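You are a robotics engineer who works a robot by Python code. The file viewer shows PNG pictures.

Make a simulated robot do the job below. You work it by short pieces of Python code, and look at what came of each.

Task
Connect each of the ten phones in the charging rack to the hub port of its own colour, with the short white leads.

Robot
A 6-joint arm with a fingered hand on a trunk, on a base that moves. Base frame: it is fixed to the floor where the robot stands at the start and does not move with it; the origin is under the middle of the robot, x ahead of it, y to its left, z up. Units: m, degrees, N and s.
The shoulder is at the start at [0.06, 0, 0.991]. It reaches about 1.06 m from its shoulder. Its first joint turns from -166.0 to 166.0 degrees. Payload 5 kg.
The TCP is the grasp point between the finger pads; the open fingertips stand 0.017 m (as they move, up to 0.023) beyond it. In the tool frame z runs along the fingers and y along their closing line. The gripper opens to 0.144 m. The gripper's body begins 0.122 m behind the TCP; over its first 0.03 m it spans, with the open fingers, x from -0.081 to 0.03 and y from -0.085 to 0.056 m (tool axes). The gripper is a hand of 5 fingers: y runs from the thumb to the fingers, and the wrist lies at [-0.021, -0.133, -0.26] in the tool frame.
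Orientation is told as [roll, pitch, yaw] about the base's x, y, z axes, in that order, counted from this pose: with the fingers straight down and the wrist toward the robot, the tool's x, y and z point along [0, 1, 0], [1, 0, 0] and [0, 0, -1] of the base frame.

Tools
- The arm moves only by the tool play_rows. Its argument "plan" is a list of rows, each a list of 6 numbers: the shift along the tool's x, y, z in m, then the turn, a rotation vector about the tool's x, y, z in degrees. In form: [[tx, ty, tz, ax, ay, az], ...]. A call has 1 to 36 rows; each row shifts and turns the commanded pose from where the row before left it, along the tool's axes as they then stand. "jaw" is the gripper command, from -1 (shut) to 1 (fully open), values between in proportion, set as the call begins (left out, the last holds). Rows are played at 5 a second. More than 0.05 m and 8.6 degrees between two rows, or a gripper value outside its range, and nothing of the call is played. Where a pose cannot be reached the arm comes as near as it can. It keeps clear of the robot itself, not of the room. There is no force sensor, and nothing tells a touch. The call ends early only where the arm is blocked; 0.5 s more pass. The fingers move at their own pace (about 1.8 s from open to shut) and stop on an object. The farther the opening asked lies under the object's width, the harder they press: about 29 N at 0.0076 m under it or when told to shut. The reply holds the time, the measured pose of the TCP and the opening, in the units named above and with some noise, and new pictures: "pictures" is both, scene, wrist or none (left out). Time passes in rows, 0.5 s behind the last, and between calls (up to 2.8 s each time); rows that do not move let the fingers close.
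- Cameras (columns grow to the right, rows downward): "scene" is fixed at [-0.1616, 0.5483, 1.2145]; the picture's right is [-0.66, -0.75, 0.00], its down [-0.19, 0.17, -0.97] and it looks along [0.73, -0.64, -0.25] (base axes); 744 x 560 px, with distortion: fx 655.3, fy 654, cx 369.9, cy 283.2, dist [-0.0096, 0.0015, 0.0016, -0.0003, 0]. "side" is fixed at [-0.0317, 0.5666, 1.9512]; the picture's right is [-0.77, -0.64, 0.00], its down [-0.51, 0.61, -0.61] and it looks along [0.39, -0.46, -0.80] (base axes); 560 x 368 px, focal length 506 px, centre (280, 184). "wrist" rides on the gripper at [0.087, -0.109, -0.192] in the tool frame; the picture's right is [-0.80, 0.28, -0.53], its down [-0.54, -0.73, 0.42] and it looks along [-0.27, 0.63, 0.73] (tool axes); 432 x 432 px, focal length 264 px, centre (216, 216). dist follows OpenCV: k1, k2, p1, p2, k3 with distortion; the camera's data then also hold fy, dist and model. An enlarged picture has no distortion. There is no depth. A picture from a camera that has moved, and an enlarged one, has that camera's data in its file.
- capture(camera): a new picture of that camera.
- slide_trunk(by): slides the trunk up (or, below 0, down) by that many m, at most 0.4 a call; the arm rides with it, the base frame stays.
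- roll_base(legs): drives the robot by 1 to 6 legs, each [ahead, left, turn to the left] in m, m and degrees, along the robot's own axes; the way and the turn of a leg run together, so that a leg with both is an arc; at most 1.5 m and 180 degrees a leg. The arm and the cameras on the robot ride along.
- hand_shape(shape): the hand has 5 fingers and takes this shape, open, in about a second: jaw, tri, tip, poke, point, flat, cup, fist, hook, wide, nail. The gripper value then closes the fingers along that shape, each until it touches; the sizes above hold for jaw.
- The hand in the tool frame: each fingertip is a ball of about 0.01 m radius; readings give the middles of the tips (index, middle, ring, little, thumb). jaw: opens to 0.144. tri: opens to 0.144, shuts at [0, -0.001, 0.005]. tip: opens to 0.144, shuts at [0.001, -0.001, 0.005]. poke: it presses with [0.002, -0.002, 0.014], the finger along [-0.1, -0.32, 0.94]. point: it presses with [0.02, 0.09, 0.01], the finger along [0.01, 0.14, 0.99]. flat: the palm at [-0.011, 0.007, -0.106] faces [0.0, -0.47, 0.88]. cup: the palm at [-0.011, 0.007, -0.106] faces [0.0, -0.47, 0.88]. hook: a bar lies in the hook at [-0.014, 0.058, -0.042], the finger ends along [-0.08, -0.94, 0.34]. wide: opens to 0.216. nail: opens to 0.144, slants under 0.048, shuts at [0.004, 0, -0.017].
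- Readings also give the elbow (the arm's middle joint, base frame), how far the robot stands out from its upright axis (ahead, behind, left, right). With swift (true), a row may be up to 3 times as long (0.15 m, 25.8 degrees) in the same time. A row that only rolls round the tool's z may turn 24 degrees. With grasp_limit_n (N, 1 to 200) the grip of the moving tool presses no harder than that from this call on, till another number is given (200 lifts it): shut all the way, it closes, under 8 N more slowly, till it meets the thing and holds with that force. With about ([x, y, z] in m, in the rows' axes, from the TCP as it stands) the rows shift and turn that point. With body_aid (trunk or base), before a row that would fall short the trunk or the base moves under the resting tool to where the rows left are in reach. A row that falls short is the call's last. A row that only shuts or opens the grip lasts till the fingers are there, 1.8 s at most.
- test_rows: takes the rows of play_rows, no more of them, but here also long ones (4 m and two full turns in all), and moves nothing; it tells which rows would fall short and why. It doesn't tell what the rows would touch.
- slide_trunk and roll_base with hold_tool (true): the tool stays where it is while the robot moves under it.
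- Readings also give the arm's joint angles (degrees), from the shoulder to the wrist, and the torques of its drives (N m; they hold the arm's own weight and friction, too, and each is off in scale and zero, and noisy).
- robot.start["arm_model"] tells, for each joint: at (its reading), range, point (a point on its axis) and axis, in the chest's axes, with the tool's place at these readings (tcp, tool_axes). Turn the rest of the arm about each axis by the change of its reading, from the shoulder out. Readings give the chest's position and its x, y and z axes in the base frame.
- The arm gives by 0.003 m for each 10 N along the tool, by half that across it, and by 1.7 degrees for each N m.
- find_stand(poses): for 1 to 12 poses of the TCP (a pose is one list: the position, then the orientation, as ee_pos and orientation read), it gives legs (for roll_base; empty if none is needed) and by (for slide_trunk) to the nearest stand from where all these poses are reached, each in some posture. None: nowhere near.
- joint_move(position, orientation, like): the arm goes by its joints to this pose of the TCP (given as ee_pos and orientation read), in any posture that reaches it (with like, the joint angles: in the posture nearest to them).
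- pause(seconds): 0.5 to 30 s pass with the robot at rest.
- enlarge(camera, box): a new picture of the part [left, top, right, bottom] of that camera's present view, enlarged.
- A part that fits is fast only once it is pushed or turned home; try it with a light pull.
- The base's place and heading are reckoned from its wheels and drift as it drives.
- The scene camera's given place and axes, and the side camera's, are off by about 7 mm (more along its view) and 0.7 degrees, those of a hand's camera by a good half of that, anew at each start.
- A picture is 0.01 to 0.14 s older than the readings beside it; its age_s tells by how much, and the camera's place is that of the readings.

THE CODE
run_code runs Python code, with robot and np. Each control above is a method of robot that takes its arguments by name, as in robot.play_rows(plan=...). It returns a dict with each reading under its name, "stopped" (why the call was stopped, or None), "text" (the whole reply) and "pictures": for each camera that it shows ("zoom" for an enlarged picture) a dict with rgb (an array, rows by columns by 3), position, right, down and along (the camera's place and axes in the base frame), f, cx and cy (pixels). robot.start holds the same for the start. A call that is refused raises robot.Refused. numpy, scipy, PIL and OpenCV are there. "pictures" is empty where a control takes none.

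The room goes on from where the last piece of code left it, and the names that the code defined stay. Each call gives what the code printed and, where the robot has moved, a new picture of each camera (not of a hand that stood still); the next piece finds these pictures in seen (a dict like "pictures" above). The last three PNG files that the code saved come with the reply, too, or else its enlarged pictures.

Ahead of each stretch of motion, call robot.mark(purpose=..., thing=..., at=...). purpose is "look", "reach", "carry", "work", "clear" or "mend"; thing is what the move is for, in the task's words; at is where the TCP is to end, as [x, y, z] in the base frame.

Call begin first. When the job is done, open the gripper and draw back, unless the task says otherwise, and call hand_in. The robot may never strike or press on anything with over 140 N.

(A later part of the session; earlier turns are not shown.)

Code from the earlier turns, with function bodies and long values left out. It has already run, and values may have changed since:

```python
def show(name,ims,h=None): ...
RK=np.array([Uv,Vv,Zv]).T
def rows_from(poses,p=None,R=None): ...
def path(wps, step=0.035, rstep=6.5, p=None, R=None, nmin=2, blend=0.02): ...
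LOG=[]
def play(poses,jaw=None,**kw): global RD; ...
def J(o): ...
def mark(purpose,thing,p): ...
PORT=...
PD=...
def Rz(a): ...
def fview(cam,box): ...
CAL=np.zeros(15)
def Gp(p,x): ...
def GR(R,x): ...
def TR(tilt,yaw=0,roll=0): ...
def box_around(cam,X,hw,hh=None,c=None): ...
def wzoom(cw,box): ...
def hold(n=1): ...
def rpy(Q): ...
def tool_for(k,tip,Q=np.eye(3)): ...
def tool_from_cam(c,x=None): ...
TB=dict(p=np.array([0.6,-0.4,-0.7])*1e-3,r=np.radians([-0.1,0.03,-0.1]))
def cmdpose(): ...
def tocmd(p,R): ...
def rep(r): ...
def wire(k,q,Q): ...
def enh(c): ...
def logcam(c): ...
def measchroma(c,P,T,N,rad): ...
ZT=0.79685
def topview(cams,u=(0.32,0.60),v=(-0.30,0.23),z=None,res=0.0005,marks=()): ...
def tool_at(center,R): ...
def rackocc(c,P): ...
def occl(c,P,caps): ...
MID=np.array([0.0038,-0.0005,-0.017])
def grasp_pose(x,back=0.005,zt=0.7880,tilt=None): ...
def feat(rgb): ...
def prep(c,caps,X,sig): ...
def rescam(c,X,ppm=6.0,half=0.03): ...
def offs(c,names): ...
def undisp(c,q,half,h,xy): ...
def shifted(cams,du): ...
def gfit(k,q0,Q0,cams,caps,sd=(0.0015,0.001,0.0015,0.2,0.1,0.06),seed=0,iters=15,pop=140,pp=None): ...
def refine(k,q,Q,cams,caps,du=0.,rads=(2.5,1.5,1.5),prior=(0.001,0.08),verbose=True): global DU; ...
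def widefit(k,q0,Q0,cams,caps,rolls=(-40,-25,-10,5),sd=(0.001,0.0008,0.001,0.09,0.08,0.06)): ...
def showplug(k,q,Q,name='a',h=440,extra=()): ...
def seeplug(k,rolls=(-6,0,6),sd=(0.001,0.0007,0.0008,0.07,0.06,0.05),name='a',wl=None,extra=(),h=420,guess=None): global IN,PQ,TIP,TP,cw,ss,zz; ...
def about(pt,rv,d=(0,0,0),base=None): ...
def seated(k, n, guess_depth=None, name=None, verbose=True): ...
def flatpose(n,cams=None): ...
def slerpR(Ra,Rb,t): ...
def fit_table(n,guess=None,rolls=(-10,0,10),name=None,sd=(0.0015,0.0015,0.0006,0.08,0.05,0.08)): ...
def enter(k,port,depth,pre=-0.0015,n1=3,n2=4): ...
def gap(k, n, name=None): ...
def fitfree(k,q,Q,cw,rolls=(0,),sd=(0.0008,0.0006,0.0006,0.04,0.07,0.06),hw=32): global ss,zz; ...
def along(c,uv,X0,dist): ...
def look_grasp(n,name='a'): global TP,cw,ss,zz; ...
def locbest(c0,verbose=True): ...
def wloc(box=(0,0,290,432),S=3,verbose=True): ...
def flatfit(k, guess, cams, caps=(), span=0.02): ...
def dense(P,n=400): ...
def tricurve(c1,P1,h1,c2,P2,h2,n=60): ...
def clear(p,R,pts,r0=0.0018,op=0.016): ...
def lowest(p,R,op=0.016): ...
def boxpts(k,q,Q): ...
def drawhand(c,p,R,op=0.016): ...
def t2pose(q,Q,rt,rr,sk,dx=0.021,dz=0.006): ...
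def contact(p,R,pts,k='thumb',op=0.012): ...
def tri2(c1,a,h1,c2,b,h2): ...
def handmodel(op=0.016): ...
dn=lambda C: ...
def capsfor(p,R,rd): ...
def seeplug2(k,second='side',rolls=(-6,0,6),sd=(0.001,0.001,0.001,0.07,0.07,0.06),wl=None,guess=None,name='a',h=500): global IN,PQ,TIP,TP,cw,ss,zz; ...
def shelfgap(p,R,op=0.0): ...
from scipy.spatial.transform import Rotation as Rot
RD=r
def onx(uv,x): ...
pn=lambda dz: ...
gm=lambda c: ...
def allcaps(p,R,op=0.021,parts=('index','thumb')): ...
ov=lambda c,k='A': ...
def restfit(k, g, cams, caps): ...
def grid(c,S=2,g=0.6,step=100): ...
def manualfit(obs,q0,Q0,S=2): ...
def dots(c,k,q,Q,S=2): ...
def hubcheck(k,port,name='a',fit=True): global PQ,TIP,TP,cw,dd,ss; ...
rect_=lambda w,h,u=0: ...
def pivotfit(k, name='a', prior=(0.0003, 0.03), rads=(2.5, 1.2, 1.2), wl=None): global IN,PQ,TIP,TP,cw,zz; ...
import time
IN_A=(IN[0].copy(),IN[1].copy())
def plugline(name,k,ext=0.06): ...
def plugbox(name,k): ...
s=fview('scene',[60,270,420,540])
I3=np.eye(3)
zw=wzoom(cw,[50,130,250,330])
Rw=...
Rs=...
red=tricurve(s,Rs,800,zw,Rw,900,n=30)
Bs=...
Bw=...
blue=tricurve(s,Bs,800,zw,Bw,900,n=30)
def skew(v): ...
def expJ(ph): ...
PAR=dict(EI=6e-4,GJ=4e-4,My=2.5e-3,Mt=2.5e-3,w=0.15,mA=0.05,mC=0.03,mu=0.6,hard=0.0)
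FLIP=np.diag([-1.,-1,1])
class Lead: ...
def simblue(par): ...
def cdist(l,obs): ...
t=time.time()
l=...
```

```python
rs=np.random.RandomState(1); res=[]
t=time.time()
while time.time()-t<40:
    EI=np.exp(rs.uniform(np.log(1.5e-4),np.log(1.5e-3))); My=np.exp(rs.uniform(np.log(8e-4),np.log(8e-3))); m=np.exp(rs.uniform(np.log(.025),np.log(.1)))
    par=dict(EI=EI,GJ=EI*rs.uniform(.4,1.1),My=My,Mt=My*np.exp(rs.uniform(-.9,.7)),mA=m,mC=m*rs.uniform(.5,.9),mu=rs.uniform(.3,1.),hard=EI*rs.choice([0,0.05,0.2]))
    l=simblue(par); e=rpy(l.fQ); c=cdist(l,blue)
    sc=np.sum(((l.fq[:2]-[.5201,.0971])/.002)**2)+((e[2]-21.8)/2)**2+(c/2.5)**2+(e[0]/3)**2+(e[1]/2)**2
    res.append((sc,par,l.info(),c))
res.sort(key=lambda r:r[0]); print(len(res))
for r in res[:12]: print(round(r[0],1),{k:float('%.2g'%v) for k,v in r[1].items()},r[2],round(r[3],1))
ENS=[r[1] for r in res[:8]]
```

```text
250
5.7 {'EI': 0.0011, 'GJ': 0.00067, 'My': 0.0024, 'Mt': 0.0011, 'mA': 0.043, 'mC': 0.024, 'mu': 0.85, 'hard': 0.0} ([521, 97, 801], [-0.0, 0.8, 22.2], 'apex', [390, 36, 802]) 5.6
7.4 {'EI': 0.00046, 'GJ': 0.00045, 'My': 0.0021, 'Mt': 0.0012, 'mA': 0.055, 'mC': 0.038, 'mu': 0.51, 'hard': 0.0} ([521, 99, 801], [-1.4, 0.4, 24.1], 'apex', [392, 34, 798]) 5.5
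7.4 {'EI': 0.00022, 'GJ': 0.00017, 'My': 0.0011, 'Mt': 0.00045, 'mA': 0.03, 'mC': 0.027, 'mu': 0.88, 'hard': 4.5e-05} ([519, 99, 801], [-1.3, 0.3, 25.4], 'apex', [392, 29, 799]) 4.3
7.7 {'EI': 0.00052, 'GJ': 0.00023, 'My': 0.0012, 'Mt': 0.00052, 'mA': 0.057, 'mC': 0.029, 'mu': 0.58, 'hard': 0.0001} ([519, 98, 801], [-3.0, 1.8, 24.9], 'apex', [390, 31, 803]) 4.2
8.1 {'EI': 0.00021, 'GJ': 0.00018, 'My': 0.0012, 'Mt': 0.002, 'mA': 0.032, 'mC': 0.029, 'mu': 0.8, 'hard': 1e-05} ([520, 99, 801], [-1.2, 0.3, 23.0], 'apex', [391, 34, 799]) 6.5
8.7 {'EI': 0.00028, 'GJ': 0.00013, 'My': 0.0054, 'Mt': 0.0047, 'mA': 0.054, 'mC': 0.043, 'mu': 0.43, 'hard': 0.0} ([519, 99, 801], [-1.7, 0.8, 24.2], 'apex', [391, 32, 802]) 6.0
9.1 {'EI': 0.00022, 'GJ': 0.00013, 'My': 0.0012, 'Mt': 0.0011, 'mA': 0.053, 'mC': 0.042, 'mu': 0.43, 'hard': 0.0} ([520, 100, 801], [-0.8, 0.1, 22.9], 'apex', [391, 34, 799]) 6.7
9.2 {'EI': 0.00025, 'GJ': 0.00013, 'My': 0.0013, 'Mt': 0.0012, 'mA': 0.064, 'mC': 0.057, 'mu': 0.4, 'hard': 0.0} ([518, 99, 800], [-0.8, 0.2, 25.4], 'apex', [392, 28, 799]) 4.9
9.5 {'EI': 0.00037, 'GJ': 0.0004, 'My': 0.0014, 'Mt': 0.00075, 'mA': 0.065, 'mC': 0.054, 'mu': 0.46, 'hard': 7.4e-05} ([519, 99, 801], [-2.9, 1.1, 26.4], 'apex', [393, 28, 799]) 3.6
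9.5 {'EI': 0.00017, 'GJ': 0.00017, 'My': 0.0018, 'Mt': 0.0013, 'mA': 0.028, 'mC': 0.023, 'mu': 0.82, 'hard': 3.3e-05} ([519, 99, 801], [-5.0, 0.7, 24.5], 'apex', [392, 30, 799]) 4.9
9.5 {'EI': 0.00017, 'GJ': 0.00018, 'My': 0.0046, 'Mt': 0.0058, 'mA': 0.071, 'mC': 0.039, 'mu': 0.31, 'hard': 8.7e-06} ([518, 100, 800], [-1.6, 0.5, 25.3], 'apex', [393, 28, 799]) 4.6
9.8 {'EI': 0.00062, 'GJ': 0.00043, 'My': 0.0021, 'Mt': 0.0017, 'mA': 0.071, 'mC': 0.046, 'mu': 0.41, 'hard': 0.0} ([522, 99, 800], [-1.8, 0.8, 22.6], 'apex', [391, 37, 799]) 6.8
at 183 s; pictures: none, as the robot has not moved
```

```python
def simfirst(held,dv,par,via=(),u0=None):
    # port at v=0, held plug starts at v=dv
    if held=='A': q0=[u0 or 0.4825,dv,ZT+0.004]; P=np.array([0.6159-0.011,0,0.925])
    else: q0=[u0 or 0.5225,dv,ZT+0.0034]; P=np.array([0.5734-0.011,0,0.8658])
    l=Lead(held,q0,0,par)
    l.go([(np.array(q0)+[0.003,0,0.022],0)]+list(via)+[(P-[0.022,0,0],0),(P,0)]); return l
for held in 'AC':
    for dv in (-0.2,-0.15,-0.1,-0.05,-0.027,0,0.05,0.1,0.15,0.2):
        print(held,dv,' | '.join('%s %s'%(simfirst(held,dv,ENS[i]).info()[:2]) for i in (0,2,5)))
```

```text
A -0.2 [543, -166, 803] [26.1, 8.4, -75.2] | [536, -187, 803] [36.6, 4.9, -84.4] | [541, -135, 804] [3.1, 23.4, -75.0]
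A -0.15 [548, -155, 803] [17.2, 11.5, -71.1] | [546, -175, 803] [32.1, 5.7, -80.3] | [547, -133, 804] [3.2, 23.6, -72.0]
A -0.1 [556, -118, 804] [2.0, 22.4, -59.7] | [553, -130, 803] [12.3, 14.7, -71.5] | [557, -124, 805] [3.7, 24.4, -66.5]
A -0.05 [569, -74, 808] [-8.2, 39.2, -39.2] | [566, -81, 805] [4.9, 26.3, -56.9] | [571, -81, 806] [4.2, 33.0, -49.6]
A -0.027 [576, -54, 808] [-5.0, 42.8, -29.2] | [571, -60, 807] [3.4, 35.2, -42.9] | [581, -62, 807] [5.6, 36.4, -36.2]
A 0 [583, -30, 809] [4.6, 45.5, -12.0] | [576, -35, 809] [5.9, 44.9, -19.0] | [593, -37, 808] [8.7, 38.9, -16.2]
A 0.05 [584, 16, 809] [25.3, 42.9, 23.8] | [580, 13, 809] [24.3, 44.5, 33.2] | [595, 16, 808] [20.5, 39.0, 26.9]
A 0.1 [574, 62, 808] [45.8, 32.2, 46.1] | [574, 63, 807] [30.9, 28.5, 61.0] | [578, 64, 807] [35.9, 30.4, 57.8]
A 0.15 [564, 109, 806] [59.5, 18.9, 59.3] | [564, 113, 804] [33.8, 15.0, 75.1] | [566, 105, 806] [49.7, 21.8, 69.4]
A 0.2 [557, 157, 803] [57.2, 4.8, 74.1] | [558, 153, 804] [38.1, 7.4, 81.8] | [554, 113, 806] [54.5, 21.2, 74.9]
C -0.2 [492, -162, 801] [1.2, 0.2, -56.8] | [494, -160, 801] [-0.4, -0.2, -65.6] | [489, -120, 804] [-83.0, -1.7, -56.9]
C -0.15 [494, -114, 801] [0.1, -0.0, -50.9] | [497, -114, 801] [-0.6, -0.1, -56.9] | [489, -100, 801] [-2.5, 0.2, -63.0]
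C -0.1 [500, -64, 801] [-4.1, -1.0, -49.1] | [503, -65, 801] [-0.9, 0.1, -53.2] | [499, -64, 801] [-1.6, 0.4, -58.7]
C -0.05 [526, -13, 802] [-9.3, 5.6, -14.2] | [532, -18, 801] [-1.1, 0.2, -23.1] | [527, -21, 801] [-2.1, 1.5, -29.8]
C -0.027 [527, 9, 801] [-2.7, 5.4, 0.7] | [533, 11, 801] [-1.5, 0.3, 3.8] | [532, 7, 801] [-2.2, 1.5, -4.6]
C 0 [522, 33, 801] [-0.3, 2.3, 18.9] | [518, 37, 801] [-1.5, 0.3, 27.9] | [521, 37, 801] [-1.9, 1.1, 22.0]
C 0.05 [495, 73, 801] [0.1, -0.4, 41.7] | [499, 75, 801] [-1.1, 0.1, 41.5] | [497, 74, 801] [-1.2, 0.5, 44.0]
C 0.1 [491, 120, 801] [-0.6, -0.4, 43.0] | [496, 123, 801] [-1.0, -0.1, 44.8] | [492, 118, 801] [-0.8, 0.5, 50.4]
C 0.15 [491, 169, 801] [-1.8, -0.4, 48.8] | [495, 172, 801] [-1.2, -0.3, 53.0] | [485, 132, 801] [-0.8, 0.5, 55.8]
C 0.2 [491, 217, 801] [-6.5, -0.8, 57.9] | [492, 214, 801] [-1.7, -0.5, 63.7] | [480, 134, 801] [-0.8, 0.5, 58.4]
at 183 s; pictures: none, as the robot has not moved
```

```python
import copy
def handext(p,R,op,kc=30.):
    hm=handmodel(op); C=np.concatenate([p+P[::2]@R.T for P,r in hm.values()]); rr=np.concatenate([r[::2] for P,r in hm.values()])+0.002
    def ext(X):
        d=X[:,None]-C[None]; n=np.linalg.norm(d,axis=2); pen=rr-n; j=pen.argmax(1); i=np.arange(len(X)); pn=np.maximum(pen[i,j],0); pn[-12:]=0
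        nn=d[i,j]/n[i,j][:,None]
        return kc*pn[:,None]*nn,kc*(pen[i,j]>-0.0003)[:,None]*(np.abs(nn)*1.3+.02)*(i<len(X)-12)[:,None]
    return ext
def t2pose(q,yaw,tilt=8,back=0.020,roll=-2.5,zc=0.0088):
    R=TR(tilt,yaw,roll); c=np.r_[q[:2],0]-Rz(np.radians(yaw))[:,0]*back; g=c-R@MID; g[2]=ZT+zc-(R@MID)[2]; return g,R
def sweep(l,wps,op=0.018,ds=0.003):
    for (p0,R0),(p1,R1) in zip(wps[:-1],wps[1:]):
        n=int(np.linalg.norm(p1-p0)/ds)+1
        for t in np.arange(1,n+1)/n: l.step(l.q,l.Q,it=10,ext=handext(p0+(p1-p0)*t,slerpR(R0,R1,t),op))
    return l
BL=[simblue(p) for p in ENS]
qA2=np.array([0.5201,0.0971,ZT+.004])
A1box=np.array([[0.483+x,0.1446+y,ZT+0.008] for x in np.linspace(-.011,.011,8) for y in np.linspace(-.008,.008,5)]); C1box=np.array([[0.5223+x,0.128+y,ZT+0.0067] for x in np.linspace(-.011,.011,8) for y in np.linspace(-.006,.006,5)])
for yaw,tilt in ((22,8),(22,18),(8,8),(8,18)):
    g,R=t2pose(qA2,yaw,tilt)
    print(yaw,tilt,'blue',clear(g,R,blue[:15]),'\n   red',clear(g,R,red),'\n   A1',clear(g,R,A1box,0)['thumb'],'C1',clear(g,R,C1box,0)['thumb'],lowest(g,R))
    for nm,off in (('vert',[0,0,0.08]),('left',[-0.01,0.04,0.012]),('back',[-0.04,0.02,0.012])):
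        o=[]
        for i in (0,2,5):
            l=sweep(copy.deepcopy(BL[i]),[(g+np.array(off)+[0,0,0.07],R),(g+np.array(off),R),(g+[0,0,0.012],R)]); o.append((np.round(l.fq[:2]*1e3).astype(int).tolist(),rpy(l.fQ).tolist()))
        print('   ',nm,o)
```

```text
22 8 blue {'index': 4.2, 'thumb': 58.4, 'middle': -4.8, 'ring': -7.4, 'little': 13.2, 'palm': 27.7} 
   red {'index': -5.2, 'thumb': 42.1, 'middle': -6.1, 'ring': -0.4, 'little': 28.0, 'palm': -6.4} 
   A1 -3.9 C1 11.5 {'index': -2.0, 'thumb': -3.7, 'middle': 15.1, 'ring': 23.2, 'little': 34.3, 'palm': 83.3}
    vert [([526, 97], [3.3, -1.2, 29.3]), ([523, 101], [0.2, -0.7, 33.8]), ([524, 100], [0.3, -0.8, 34.1])]
    left [([525, 96], [3.4, -1.2, 30.2]), ([522, 100], [0.2, -0.6, 34.5]), ([520, 95], [-0.7, 0.3, 36.8])]
    back [([525, 96], [3.4, -1.2, 30.9]), ([522, 100], [0.2, -0.7, 34.5]), ([523, 100], [0.3, -0.7, 35.4])]
22 18 blue {'index': 5.8, 'thumb': 58.6, 'middle': -2.9, 'ring': -10.1, 'little': 4.8, 'palm': 30.4} 
   red {'index': -13.1, 'thumb': 42.2, 'middle': -11.2, 'ring': 13.1, 'little': 40.7, 'palm': -5.6} 
   A1 -5.0 C1 11.7 {'index': -2.0, 'thumb': -3.9, 'middle': 10.8, 'ring': 14.3, 'little': 21.6, 'palm': 68.2}
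    vert [([526, 97], [3.5, -1.2, 28.9]), ([522, 101], [0.2, -0.7, 33.4]), ([524, 100], [0.2, -0.8, 33.2])]
    left [([525, 96], [3.7, -1.2, 29.9]), ([522, 100], [0.3, -0.6, 34.4]), ([522, 99], [0.2, -0.7, 35.6])]
    back [([525, 96], [4.0, -1.2, 30.6]), ([522, 100], [0.3, -0.6, 34.5]), ([523, 99], [0.2, -0.7, 35.5])]
8 8 blue {'index': -0.3, 'thumb': 63.7, 'middle': -11.6, 'ring': 3.7, 'little': 30.1, 'palm': 31.0} 
   red {'index': -10.4, 'thumb': 37.1, 'middle': -7.3, 'ring': 16.1, 'little': 44.4, 'palm': -6.7} 
   A1 -6.1 C1 5.2 {'index': -2.0, 'thumb': -3.7, 'middle': 15.1, 'ring': 23.2, 'little': 34.3, 'palm': 83.3}
    vert [([525, 96], [3.8, -0.9, 25.8]), ([521, 100], [0.1, -0.4, 30.2]), ([523, 100], [0.2, -0.5, 30.6])]
    left [([525, 96], [3.9, -0.9, 26.4]), ([521, 100], [0.1, -0.4, 30.4]), ([523, 100], [0.2, -0.4, 30.7])]
    back [([525, 96], [4.2, -0.9, 26.6]), ([521, 100], [0.2, -0.4, 30.4]), ([522, 100], [0.2, -0.4, 30.7])]
8 18 blue {'index': 0.4, 'thumb': 63.8, 'middle': -12.2, 'ring': 3.3, 'little': 27.2, 'palm': 33.0} 
   red {'index': -8.7, 'thumb': 41.0, 'middle': 4.2, 'ring': 28.6, 'little': 56.3, 'palm': -2.8} 
   A1 -6.9 C1 5.3 {'index': -2.0, 'thumb': -3.9, 'middle': 10.8, 'ring': 14.3, 'little': 21.6, 'palm': 68.2}
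    vert [([525, 97], [3.8, -1.0, 25.1]), ([521, 100], [0.1, -0.4, 29.5]), ([523, 100], [0.1, -0.3, 29.8])]
    left [([525, 96], [4.2, -0.8, 26.5]), ([521, 100], [0.1, -0.3, 29.8]), ([522, 99], [0.1, -0.3, 30.9])]
    back [([524, 96], [4.4, -0.7, 27.1]), ([521, 99], [0.1, -0.3, 30.0]), ([522, 100], [0.1, -0.3, 30.5])]
at 183 s; pictures: none, as the robot has not moved
```

```python
g,R=t2pose(np.array([0.5225,0.099,0]),28,9)
mark('reach','blue lead, hub plug',tocmd(g,R)[0])
w1=tocmd(g+[-0.048,0.012,0.05],TR(9,20,-2.5)); w2=tocmd(g+[-0.025,0.002,0.02],R); w3=tocmd(g+[0,0,0.014],R)
r=play(path([w1,w2,w3],step=0.022,rstep=5,blend=0.012),jaw=J(0.018))
cw=wloc((60,0,380,380)); p,R=tool_from_cam(cw); print('tool-cmd',np.round((p-cmdpose()[0])*1e3,2))
qq=np.array([0.5225,0.099,ZT+.004]); zz=wzoom(cw,box_around('wrist',qq,45)); ss=fview('scene',box_around('scene',qq,50))
show('a',[zz,ss],600)
```

```text
t 185.3 stop None cmd [504.5  88.  802.3] open 0.0177 tips [  3.7  19.2 -14.8   3.1 -21.2 -17.3] tq [0.57, -24.3, -0.36, -17.88, -2.44, -0.59, 0.06] chz 0.8719
loc inliers 296 d [ 0.4 -1.1 -0.4]
tool-cmd [-0.11 -0.27 -0.43]
at 185 s; pictures: scene, wrist, side, a.png
```

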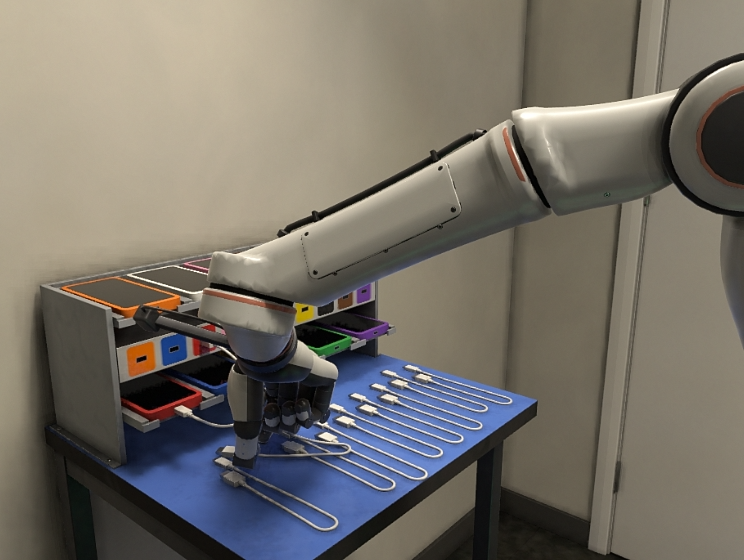

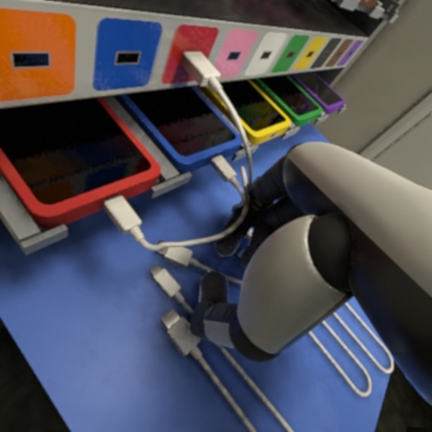

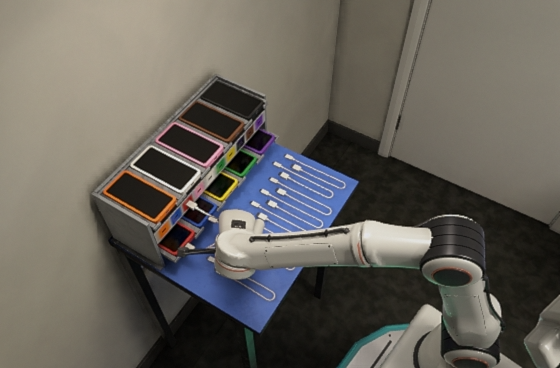

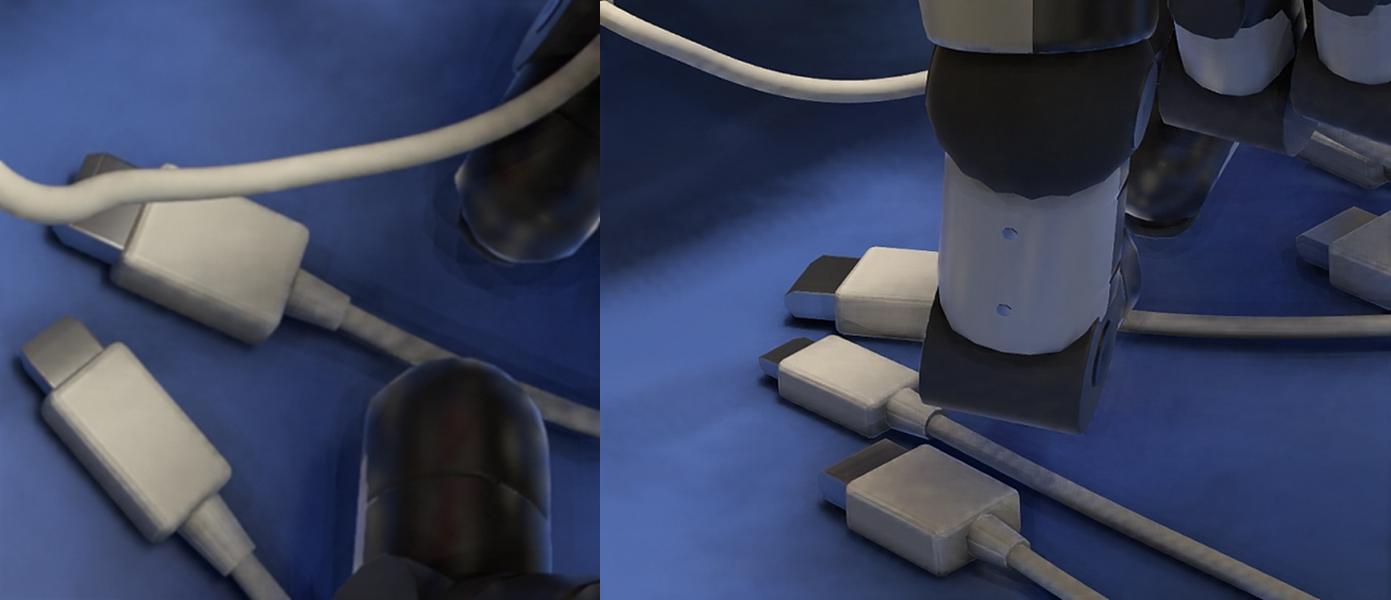

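```python
caps=allcaps(p,R,0.018)
x=flatfit('A',[0.522,0.098,0.42],[zz,ss],caps,span=0.008)
z2=wzoom(cw,[170,110,310,250]); z3=wzoom(cw,[90,30,330,270])
show('a',[enh(z2),enh(z3)],700); print(RD['fingertips'])
r=robot.capture(camera='wrist'); print({k:r[k] for k in r if k in('fingertips','joint torques','opening')})
```

```text
flat [535.5 104.8] 30.5 46.9
[[0.0037, 0.0192, -0.0148], [-0.0135, -0.005, -0.0665], [-0.0366, -0.0104, -0.0795], [-0.0506, -0.0119, -0.0877], [0.0031, -0.0212, -0.0173]]
{}
at 185 s; pictures: a.png
```

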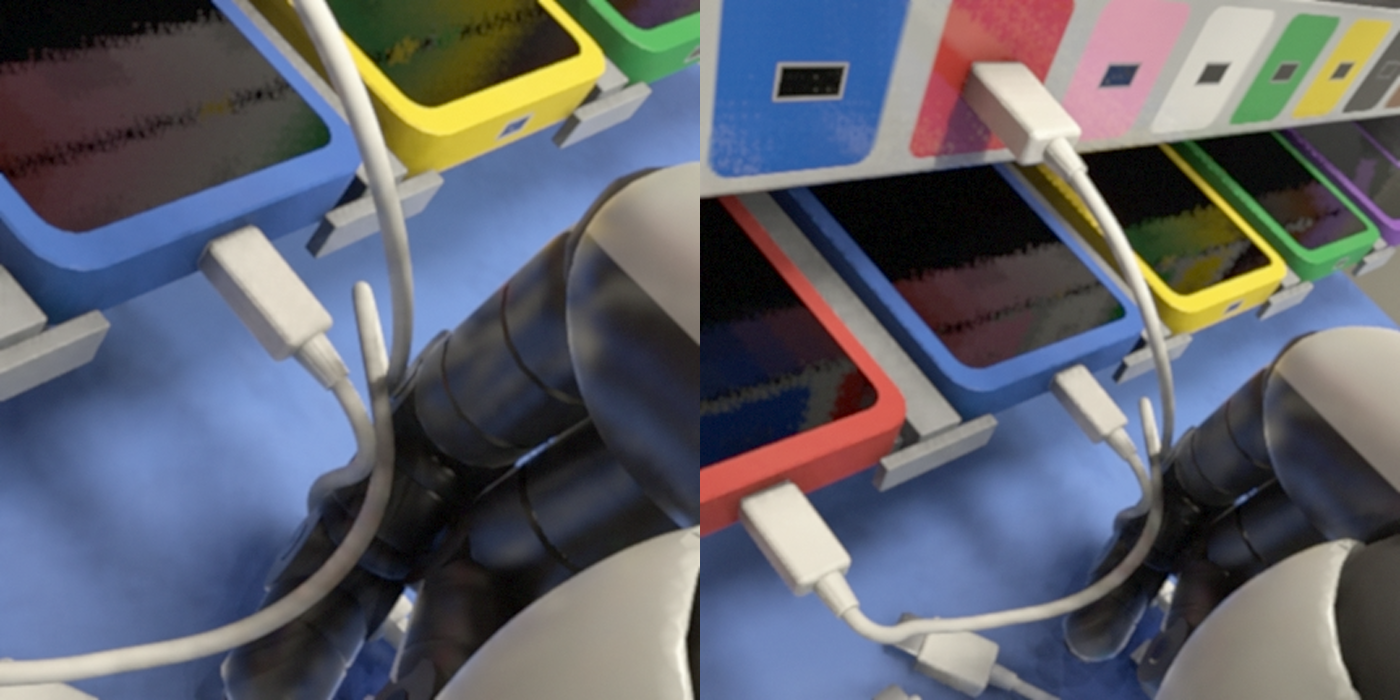

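```python
z4=wzoom(cw,box_around('wrist',PORT['Pblue']-[0.014,0,0],24)); z5=wzoom(cw,box_around('wrist',PORT['Hred']-[0.014,0,0],30))
show('a',[dots(z4,'C',PORT['Pblue']-[0.011,0,0],I3),dots(z5,'A',PORT['Hred']-[0.011,0,0],I3)],600)
print(LOG[-2][1]['fingertips'])
def holdext(l,q,Q,k=3.,other=None):
    T=q-Q[:,0]*0.019+l.loc@Q.T
    def ext(X):
        f=np.zeros_like(X); kk=np.zeros_like(X)
        if other: f,kk=other(X)
        f[-12:]+=k*10*(T-X[-12:]); kk[-12:]+=k*10; return f,kk
    return ext
def carry2(l,wps,ds=0.005,hand=None):
    for q,Q in wps:
        q=np.array(q,float); Q=Rz(np.radians(Q)) if np.isscalar(Q) else Q
        q0,Q0=l.fq.copy(),l.fQ.copy(); rv=Rot.from_matrix(Q@Q0.T).as_rotvec(); n=int(max(np.linalg.norm(q-q0)/ds,np.degrees(np.linalg.norm(rv))/3,1))
        for t in np.arange(1,n+1)/n:
            qt,Qt=q0+(q-q0)*t,Rot.from_rotvec(rv*t).as_matrix()@Q0
            l.step(l.q,l.Q,it=10,ext=holdext(l,qt,Qt,other=hand(qt,Qt) if hand else None))
    return l
g0,R0g=cmdpose(); BS=[]
for i in (0,2,5):
    l=sweep(copy.deepcopy(BL[i]),[(g0+[-0.048,0.012,0.06],R0g),(g0+[-0.048,0.012,0.036],R0g),(g0+[-0.025,0.002,0.006],R0g),(g0,R0g),(g0-[0,0,0.014],R0g)]); BS.append(l); print(l.info())
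for tgt in [(0.49,0.13,40),(0.50,0.165,45),(0.50,0.19,55),(0.52,0.19,45),(0.48,0.19,60)]:
    for l0 in BS:
        l=copy.deepcopy(l0); q=np.array([tgt[0],tgt[1],ZT+.004])
        carry2(l,[(l.fq+[-0.02,0,0.012],rpy(l.fQ)[2]),(q+[0,0,0.012],tgt[2]),(q,tgt[2])])
        for _ in range(6): l.step(l.q,l.Q)
        g,R=t2pose(l.fq,rpy(l.fQ)[2]); print(tgt,l.info(),{k:v for k,v in clear(g,R,dense(l.xs[:16],60)).items() if v<8})
```

```text
[[0.0046, 0.0206, -0.0165], [-0.0135, -0.005, -0.0665], [-0.0366, -0.0104, -0.0795], [-0.0506, -0.0119, -0.0877], [0.0031, -0.0212, -0.0173]]
([526, 97, 801], [3.5, -1.5, 37.8], 'apex', [415, 3, 798])
([521, 99, 801], [0.1, -0.9, 34.4], 'apex', [402, 15, 798])
([520, 98, 801], [0.1, -0.5, 32.7], 'apex', [402, 14, 798])
(0.49, 0.13, 40) ([491, 129, 801], [2.0, 1.4, 47.2], 'apex', [410, 20, 799]) {}
(0.49, 0.13, 40) ([491, 130, 801], [-0.5, -0.4, 48.3], 'apex', [394, 22, 798]) {'index': 5.3, 'middle': 7.8}
(0.49, 0.13, 40) ([492, 129, 801], [-0.1, -0.1, 49.5], 'apex', [394, 21, 798]) {'index': 6.9, 'middle': 7.2, 'ring': 6.2}
(0.5, 0.165, 45) ([500, 164, 801], [2.9, 1.2, 45.6], 'apex', [405, 52, 798]) {}
(0.5, 0.165, 45) ([500, 165, 801], [-0.3, -0.4, 44.9], 'apex', [390, 68, 798]) {}
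(0.5, 0.165, 45) ([500, 164, 801], [0.3, -0.2, 47.0], 'apex', [391, 68, 798]) {}
(0.5, 0.19, 55) ([500, 190, 801], [2.5, 1.1, 50.0], 'apex', [411, 71, 798]) {}
(0.5, 0.19, 55) ([500, 189, 801], [-0.2, -0.4, 48.5], 'apex', [393, 90, 798]) {}
(0.5, 0.19, 55) ([500, 187, 801], [0.5, -0.1, 51.1], 'apex', [393, 89, 798]) {}
(0.52, 0.19, 45) ([520, 190, 801], [2.7, 1.2, 42.1], 'apex', [416, 85, 798]) {}
(0.52, 0.19, 45) ([520, 189, 801], [-0.1, -0.4, 39.5], 'apex', [399, 108, 798]) {}
(0.52, 0.19, 45) ([519, 186, 801], [0.6, -0.1, 42.5], 'apex', [399, 105, 798]) {}
(0.48, 0.19, 60) ([480, 190, 801], [2.6, 1.2, 56.4], 'apex', [405, 62, 798]) {}
(0.48, 0.19, 60) ([480, 190, 801], [-0.4, -0.5, 57.3], 'apex', [390, 75, 798]) {}
(0.48, 0.19, 60) ([480, 188, 801], [0.4, -0.1, 60.2], 'apex', [390, 74, 798]) {}
at 185 s; pictures: a.png
```

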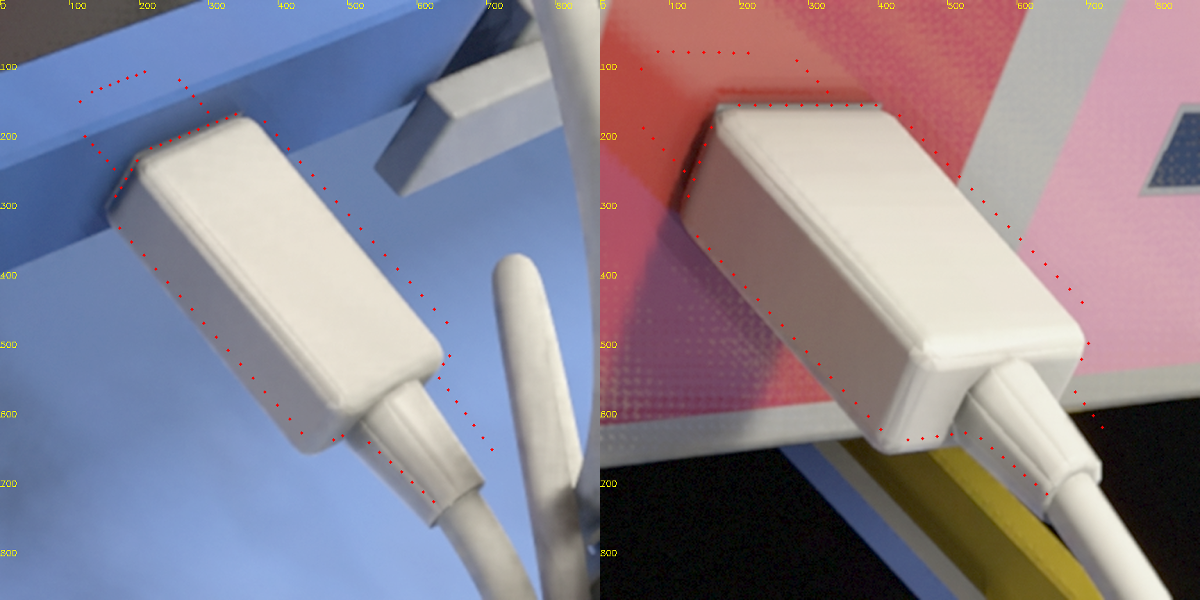

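```python
g,R=t2pose(np.array([0.5355,0.1048,0]),30,9,back=0.035)
mark('mend','blue lead, hub plug',tocmd(g,R)[0])
r=play(path([tocmd(g,R)],nmin=3))
r=play(hold(1),jaw=-1,grasp_limit_n=10)
cw=wloc((60,0,380,380)); p,R=tool_from_cam(cw); print('tool-cmd',np.round((p-cmdpose()[0])*1e3,2))
qq=np.array([0.5385,0.106,ZT+.004]); zz=wzoom(cw,box_around('wrist',qq,55)); ss=fview('scene',box_around('scene',qq,50))
show('a',[enh(zz),ss],600)
x=flatfit('A',[0.54,0.107,0.52],[zz,ss],allcaps(p,R,0.0),span=0.008)
```

```text
t 186.1 stop None cmd [504.9  85.7 788.3] open 0.019 tips [  3.8  19.1 -16.1   3.1 -19.6 -17.3] tq [2.61, -20.04, -0.1, -15.83, -1.9, -0.28, 0.05] chz 0.872
t 187.6 stop None cmd [504.9  85.7 788.3] open 0.0 tips [  4.9   7.2 -14.    2.9 -10.6 -17.5] tq [0.81, -21.24, 0.57, -15.61, -1.88, -0.2, -0.07] chz 0.872
loc inliers 310 d [-0.7 -1.1  1.3]
tool-cmd [ 0.6  -0.29  2.99]
flat [536.7 106.5] 32.3 49.3
at 188 s; pictures: scene, wrist, side, a.png
```

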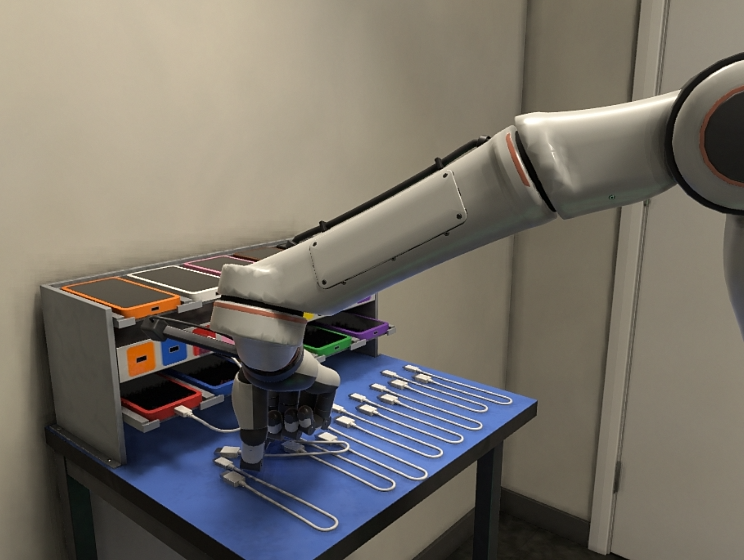

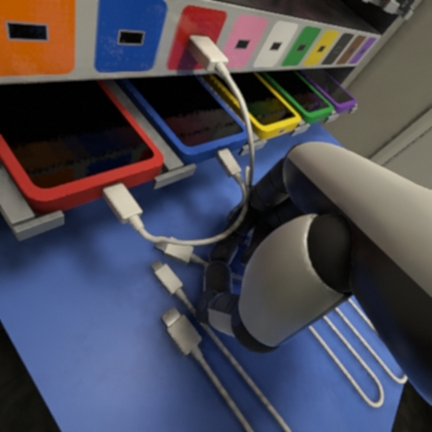

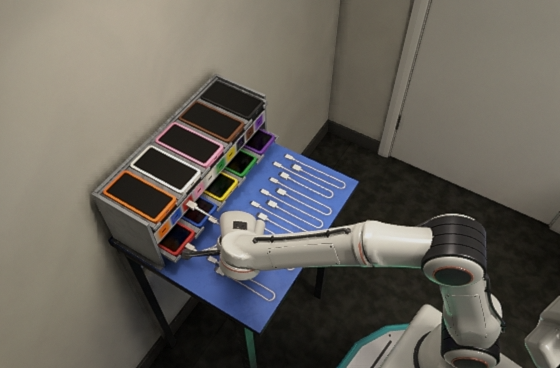

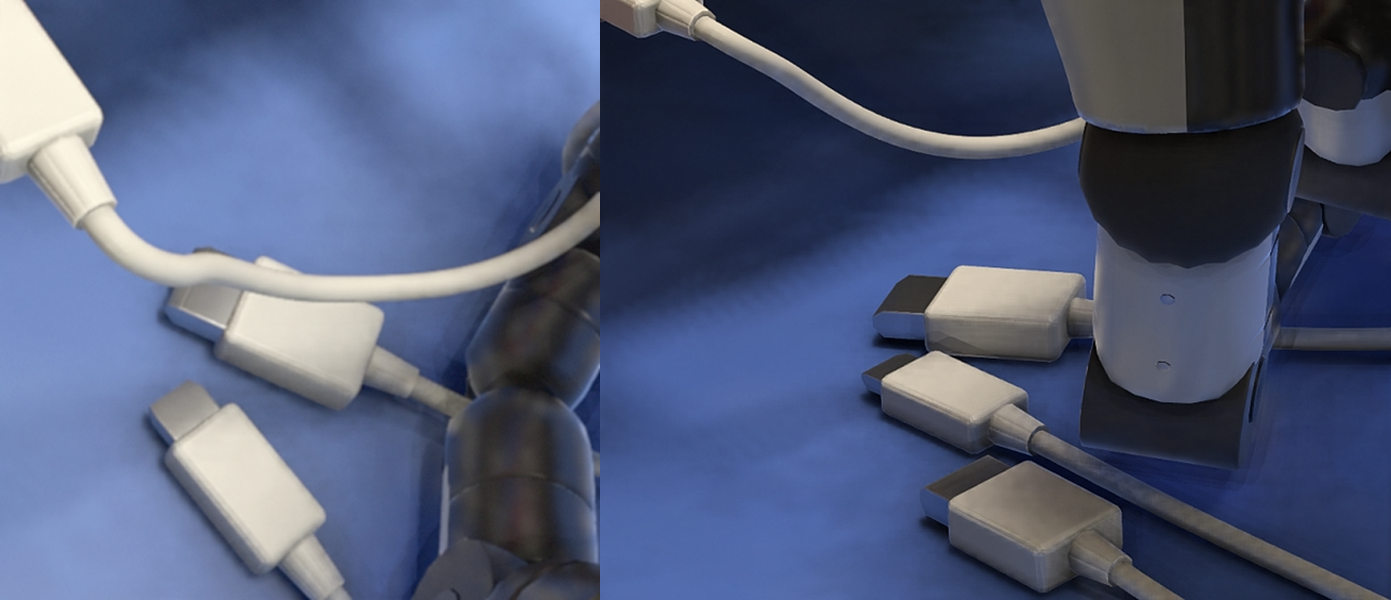

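```python
g,R=cmdpose()
r=play(path([tocmd(g+[-0.002,0,0.010],R),tocmd(g+[-0.03,0.004,0.024],TR(9,36,-2.5))],step=0.009,blend=0.004))
cw=wloc((60,0,380,380)); p,R=tool_from_cam(cw); print('tool-cmd',np.round((p-cmdpose()[0])*1e3,2))
qq=p+R@MID+R[:,0]*0.03; zz=wzoom(cw,box_around('wrist',qq,60)); ss=fview('scene',box_around('scene',qq,60))
show('a',[enh(zz),ss],600)
```

```text
t 189.1 stop None cmd [474.9  89.7 812.3] open 0.0 tips [  5.4   6.6 -15.7   2.9 -10.9 -17.7] tq [1.52, -20.91, 0.12, -17.93, -1.98, -0.45, -0.03] chz 0.8719
loc inliers 320 d [-0.1 -0.5  1. ]
tool-cmd [-0.29 -0.91  0.15]
at 189 s; pictures: scene, wrist, side, a.png
```

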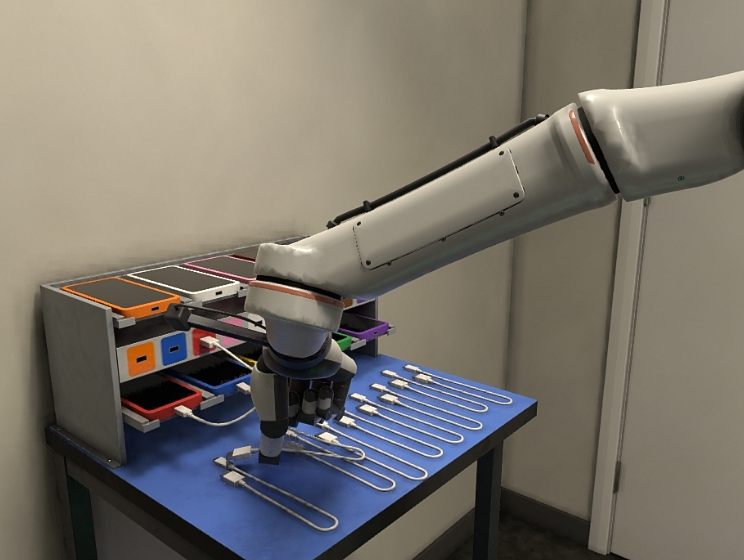

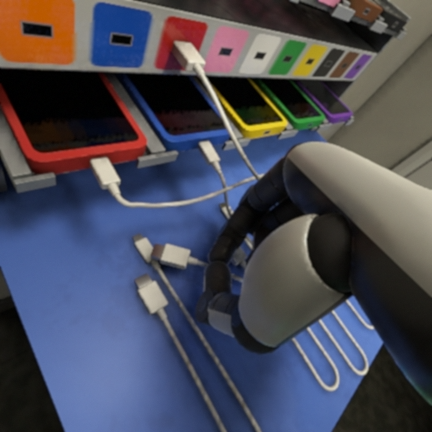

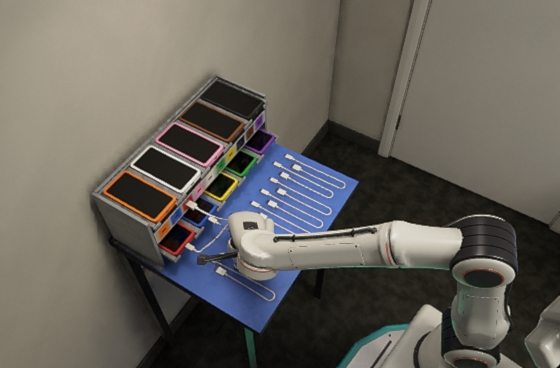

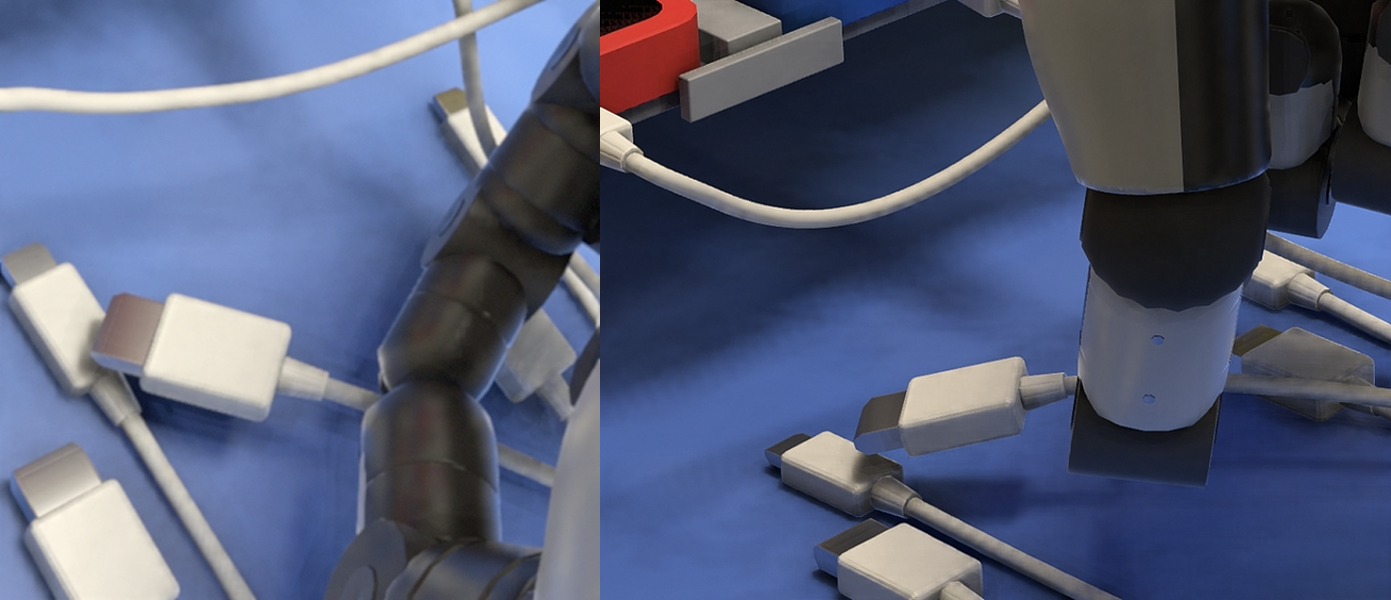

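```python
g,R=cmdpose(); g2,R2=t2pose(np.array([0.472,0.199,0]),54,9,back=0.034)
mark('mend','blue lead, hub plug',tocmd(g2,R2)[0])
r=play(path([tocmd(g+[-0.012,0.012,0.014],slerpR(R,R2,.3)),tocmd(g2+[0,-0.012,0.030],R2),tocmd(g2+[0,0,0.007],R2)],step=0.02,rstep=5,blend=0.01))
r=play(hold(1),jaw=J(0.018))
cw=wloc((100,0,432,330)); p,R=tool_from_cam(cw); print('tool-cmd',np.round((p-cmdpose()[0])*1e3,2))
qq=p+R@MID+R[:,0]*0.03; zz=wzoom(cw,box_around('wrist',qq,60)); ss=fview('scene',box_around('scene',qq,60))
show('a',[enh(zz),ss],600)
x=flatfit('A',[0.472,0.199,0.95],[zz,ss],allcaps(p,R,0.018),span=0.016)
```

```text
t 190.8 stop None cmd [452.4 169.9 795.3] open 0.0 tips [  4.9   6.3 -15.6   2.9 -10.9 -17.7] tq [1.37, -20.28, -0.42, -17.79, -1.73, -0.8, 0.04] chz 0.8719
t 191.9 stop None cmd [452.4 169.9 795.3] open 0.0173 tips [  3.8  20.4 -14.8   3.2 -19.5 -17.9] tq [0.94, -20.01, 0.21, -17.77, -1.93, -0.69, 0.02] chz 0.8719
loc inliers 327 d [ 0.1 -2.   1.6]
tool-cmd [-0.51 -1.27  1.58]
flat [472.4 199.9] 63.2 73.4
at 192 s; pictures: scene, wrist, side, a.png
```

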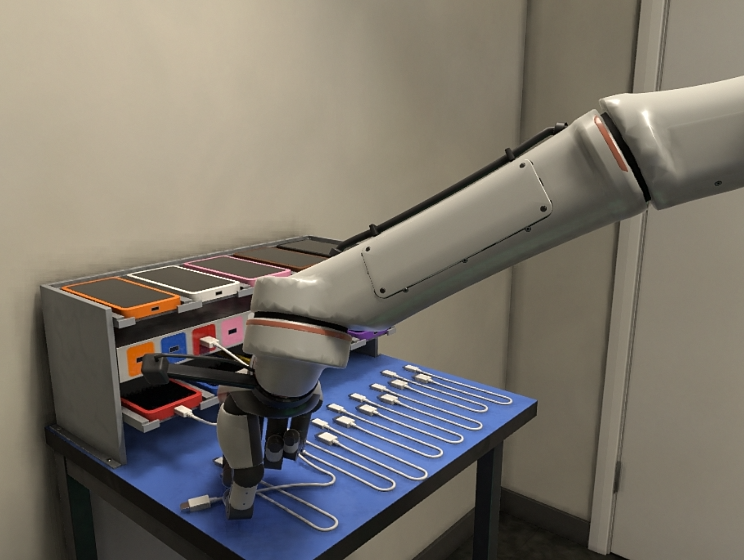

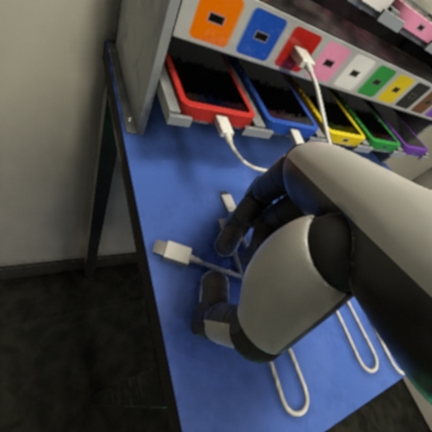

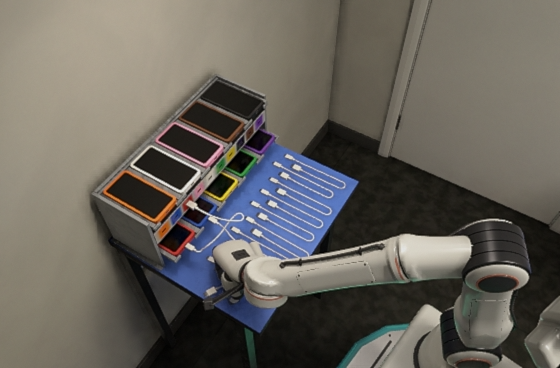

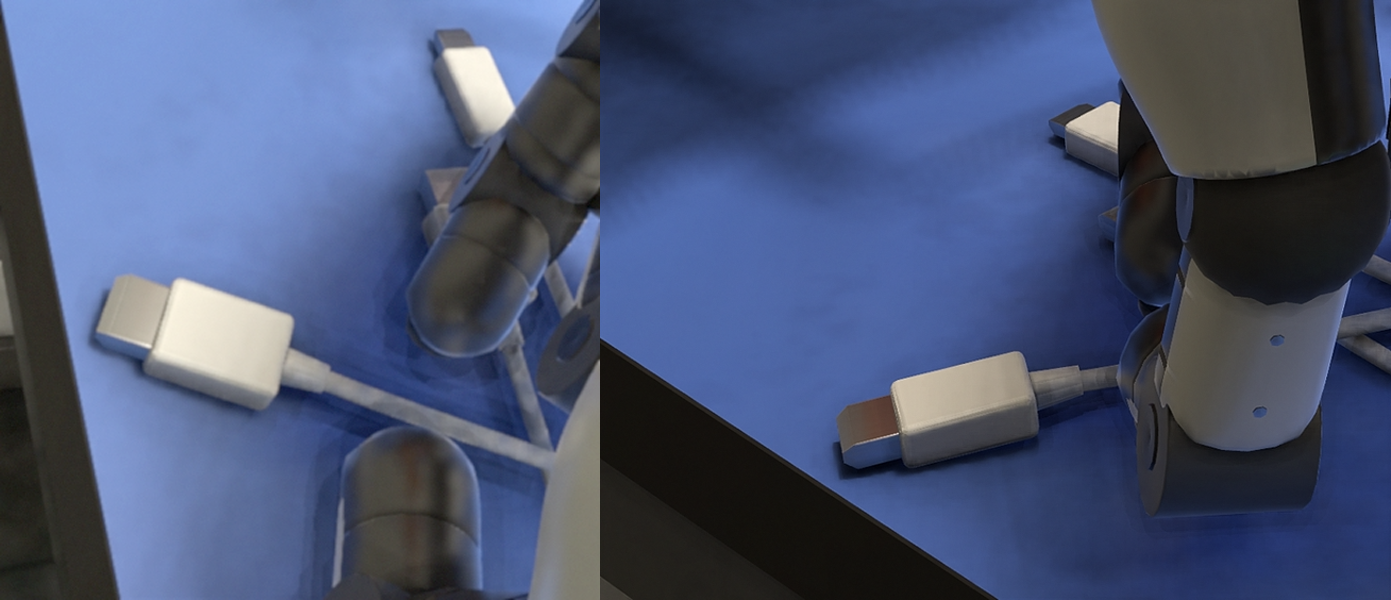

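```python
q,Q=restfit('A',[x[0],x[1],x[2],0,0],[zz,ss],allcaps(p,R,0.018))
g,R=t2pose(q,rpy(Q)[2]-1,8,back=0.0185); g=g+[0.0005,0.001,0]
mark('reach','blue lead, hub plug',tocmd(g,R)[0])
r=play(path([tocmd(g+[0,0,0.005],R),tocmd(g,R)],step=0.006,rstep=3,blend=0.002),jaw=J(0.021))
r=play(hold(1),jaw=-1,grasp_limit_n=10)
mark('carry','blue lead, hub plug',tocmd(*tool_for('A',PORT['Hblue']))[0])
r=play(path([tocmd(g+[0,0,0.010],R),tocmd(g+[0.002,-0.012,0.045],TR(12,48,-2.5))],step=0.012,rstep=4,blend=0.005))
IN=IN_A
seeplug2('A','scene',wl=wloc((100,0,432,330)),sd=(0.0015,0.0015,0.0015,0.07,0.1,0.1))
```

```text
rest [471.4 200.6 801.8] [ 0.1  4.8 59.8] 71.5
t 193.1 stop None cmd [462.6 184.  788.3] open 0.021 tips [  3.8  21.3 -15.7   2.9 -22.  -18.2] tq [1.71, -19.36, 0.1, -15.75, -1.5, -0.62, -0.04] chz 0.8721
t 194.2 stop None cmd [462.6 184.  788.3] open 0.0026 tips [  4.7  10.5 -15.2   2.5 -15.9 -18.1] tq [1.42, -18.36, 0.04, -15.72, -1.31, -0.42, 0.04] chz 0.872
t 195.7 stop None cmd [464.6 172.  833.3] open 0.0 tips [  5.3   6.5 -15.7   2.6 -12.9 -17.5] tq [0.69, -19.81, -0.16, -18.92, -1.98, -0.82, -0.03] chz 0.8719
loc inliers 398 d [ 0.4 -0.7  1.3]
   [477.06 190.84 844.02] [-2.2  2.4 54.7] 51.2 0.1
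   [476.96 190.92 844.13] [-2.   2.2 55. ] 51.0 -0.04
   [477.2  190.75 843.94] [-2.   2.3 54.9] 50.7 0.15
  ref [476.66 191.01 844.33] [-0.8  2.7 54.5] du -0.27 n [70, 63] med 0.31 sd [0.11 0.06 0.08 0.2  0.18 0.19]
in hand [24.31 -4.39 -6.4 ] [ 1.3 -0.6  6.6] tip [488.11 207.07 843.41] tool-cmd [ 0.64 -0.9  -0.11]
balls in plug frame [-21.8  -8.3   4.5] [-22.7  11.3   5.1]
at 196 s; pictures: scene, wrist, side, a.png
```

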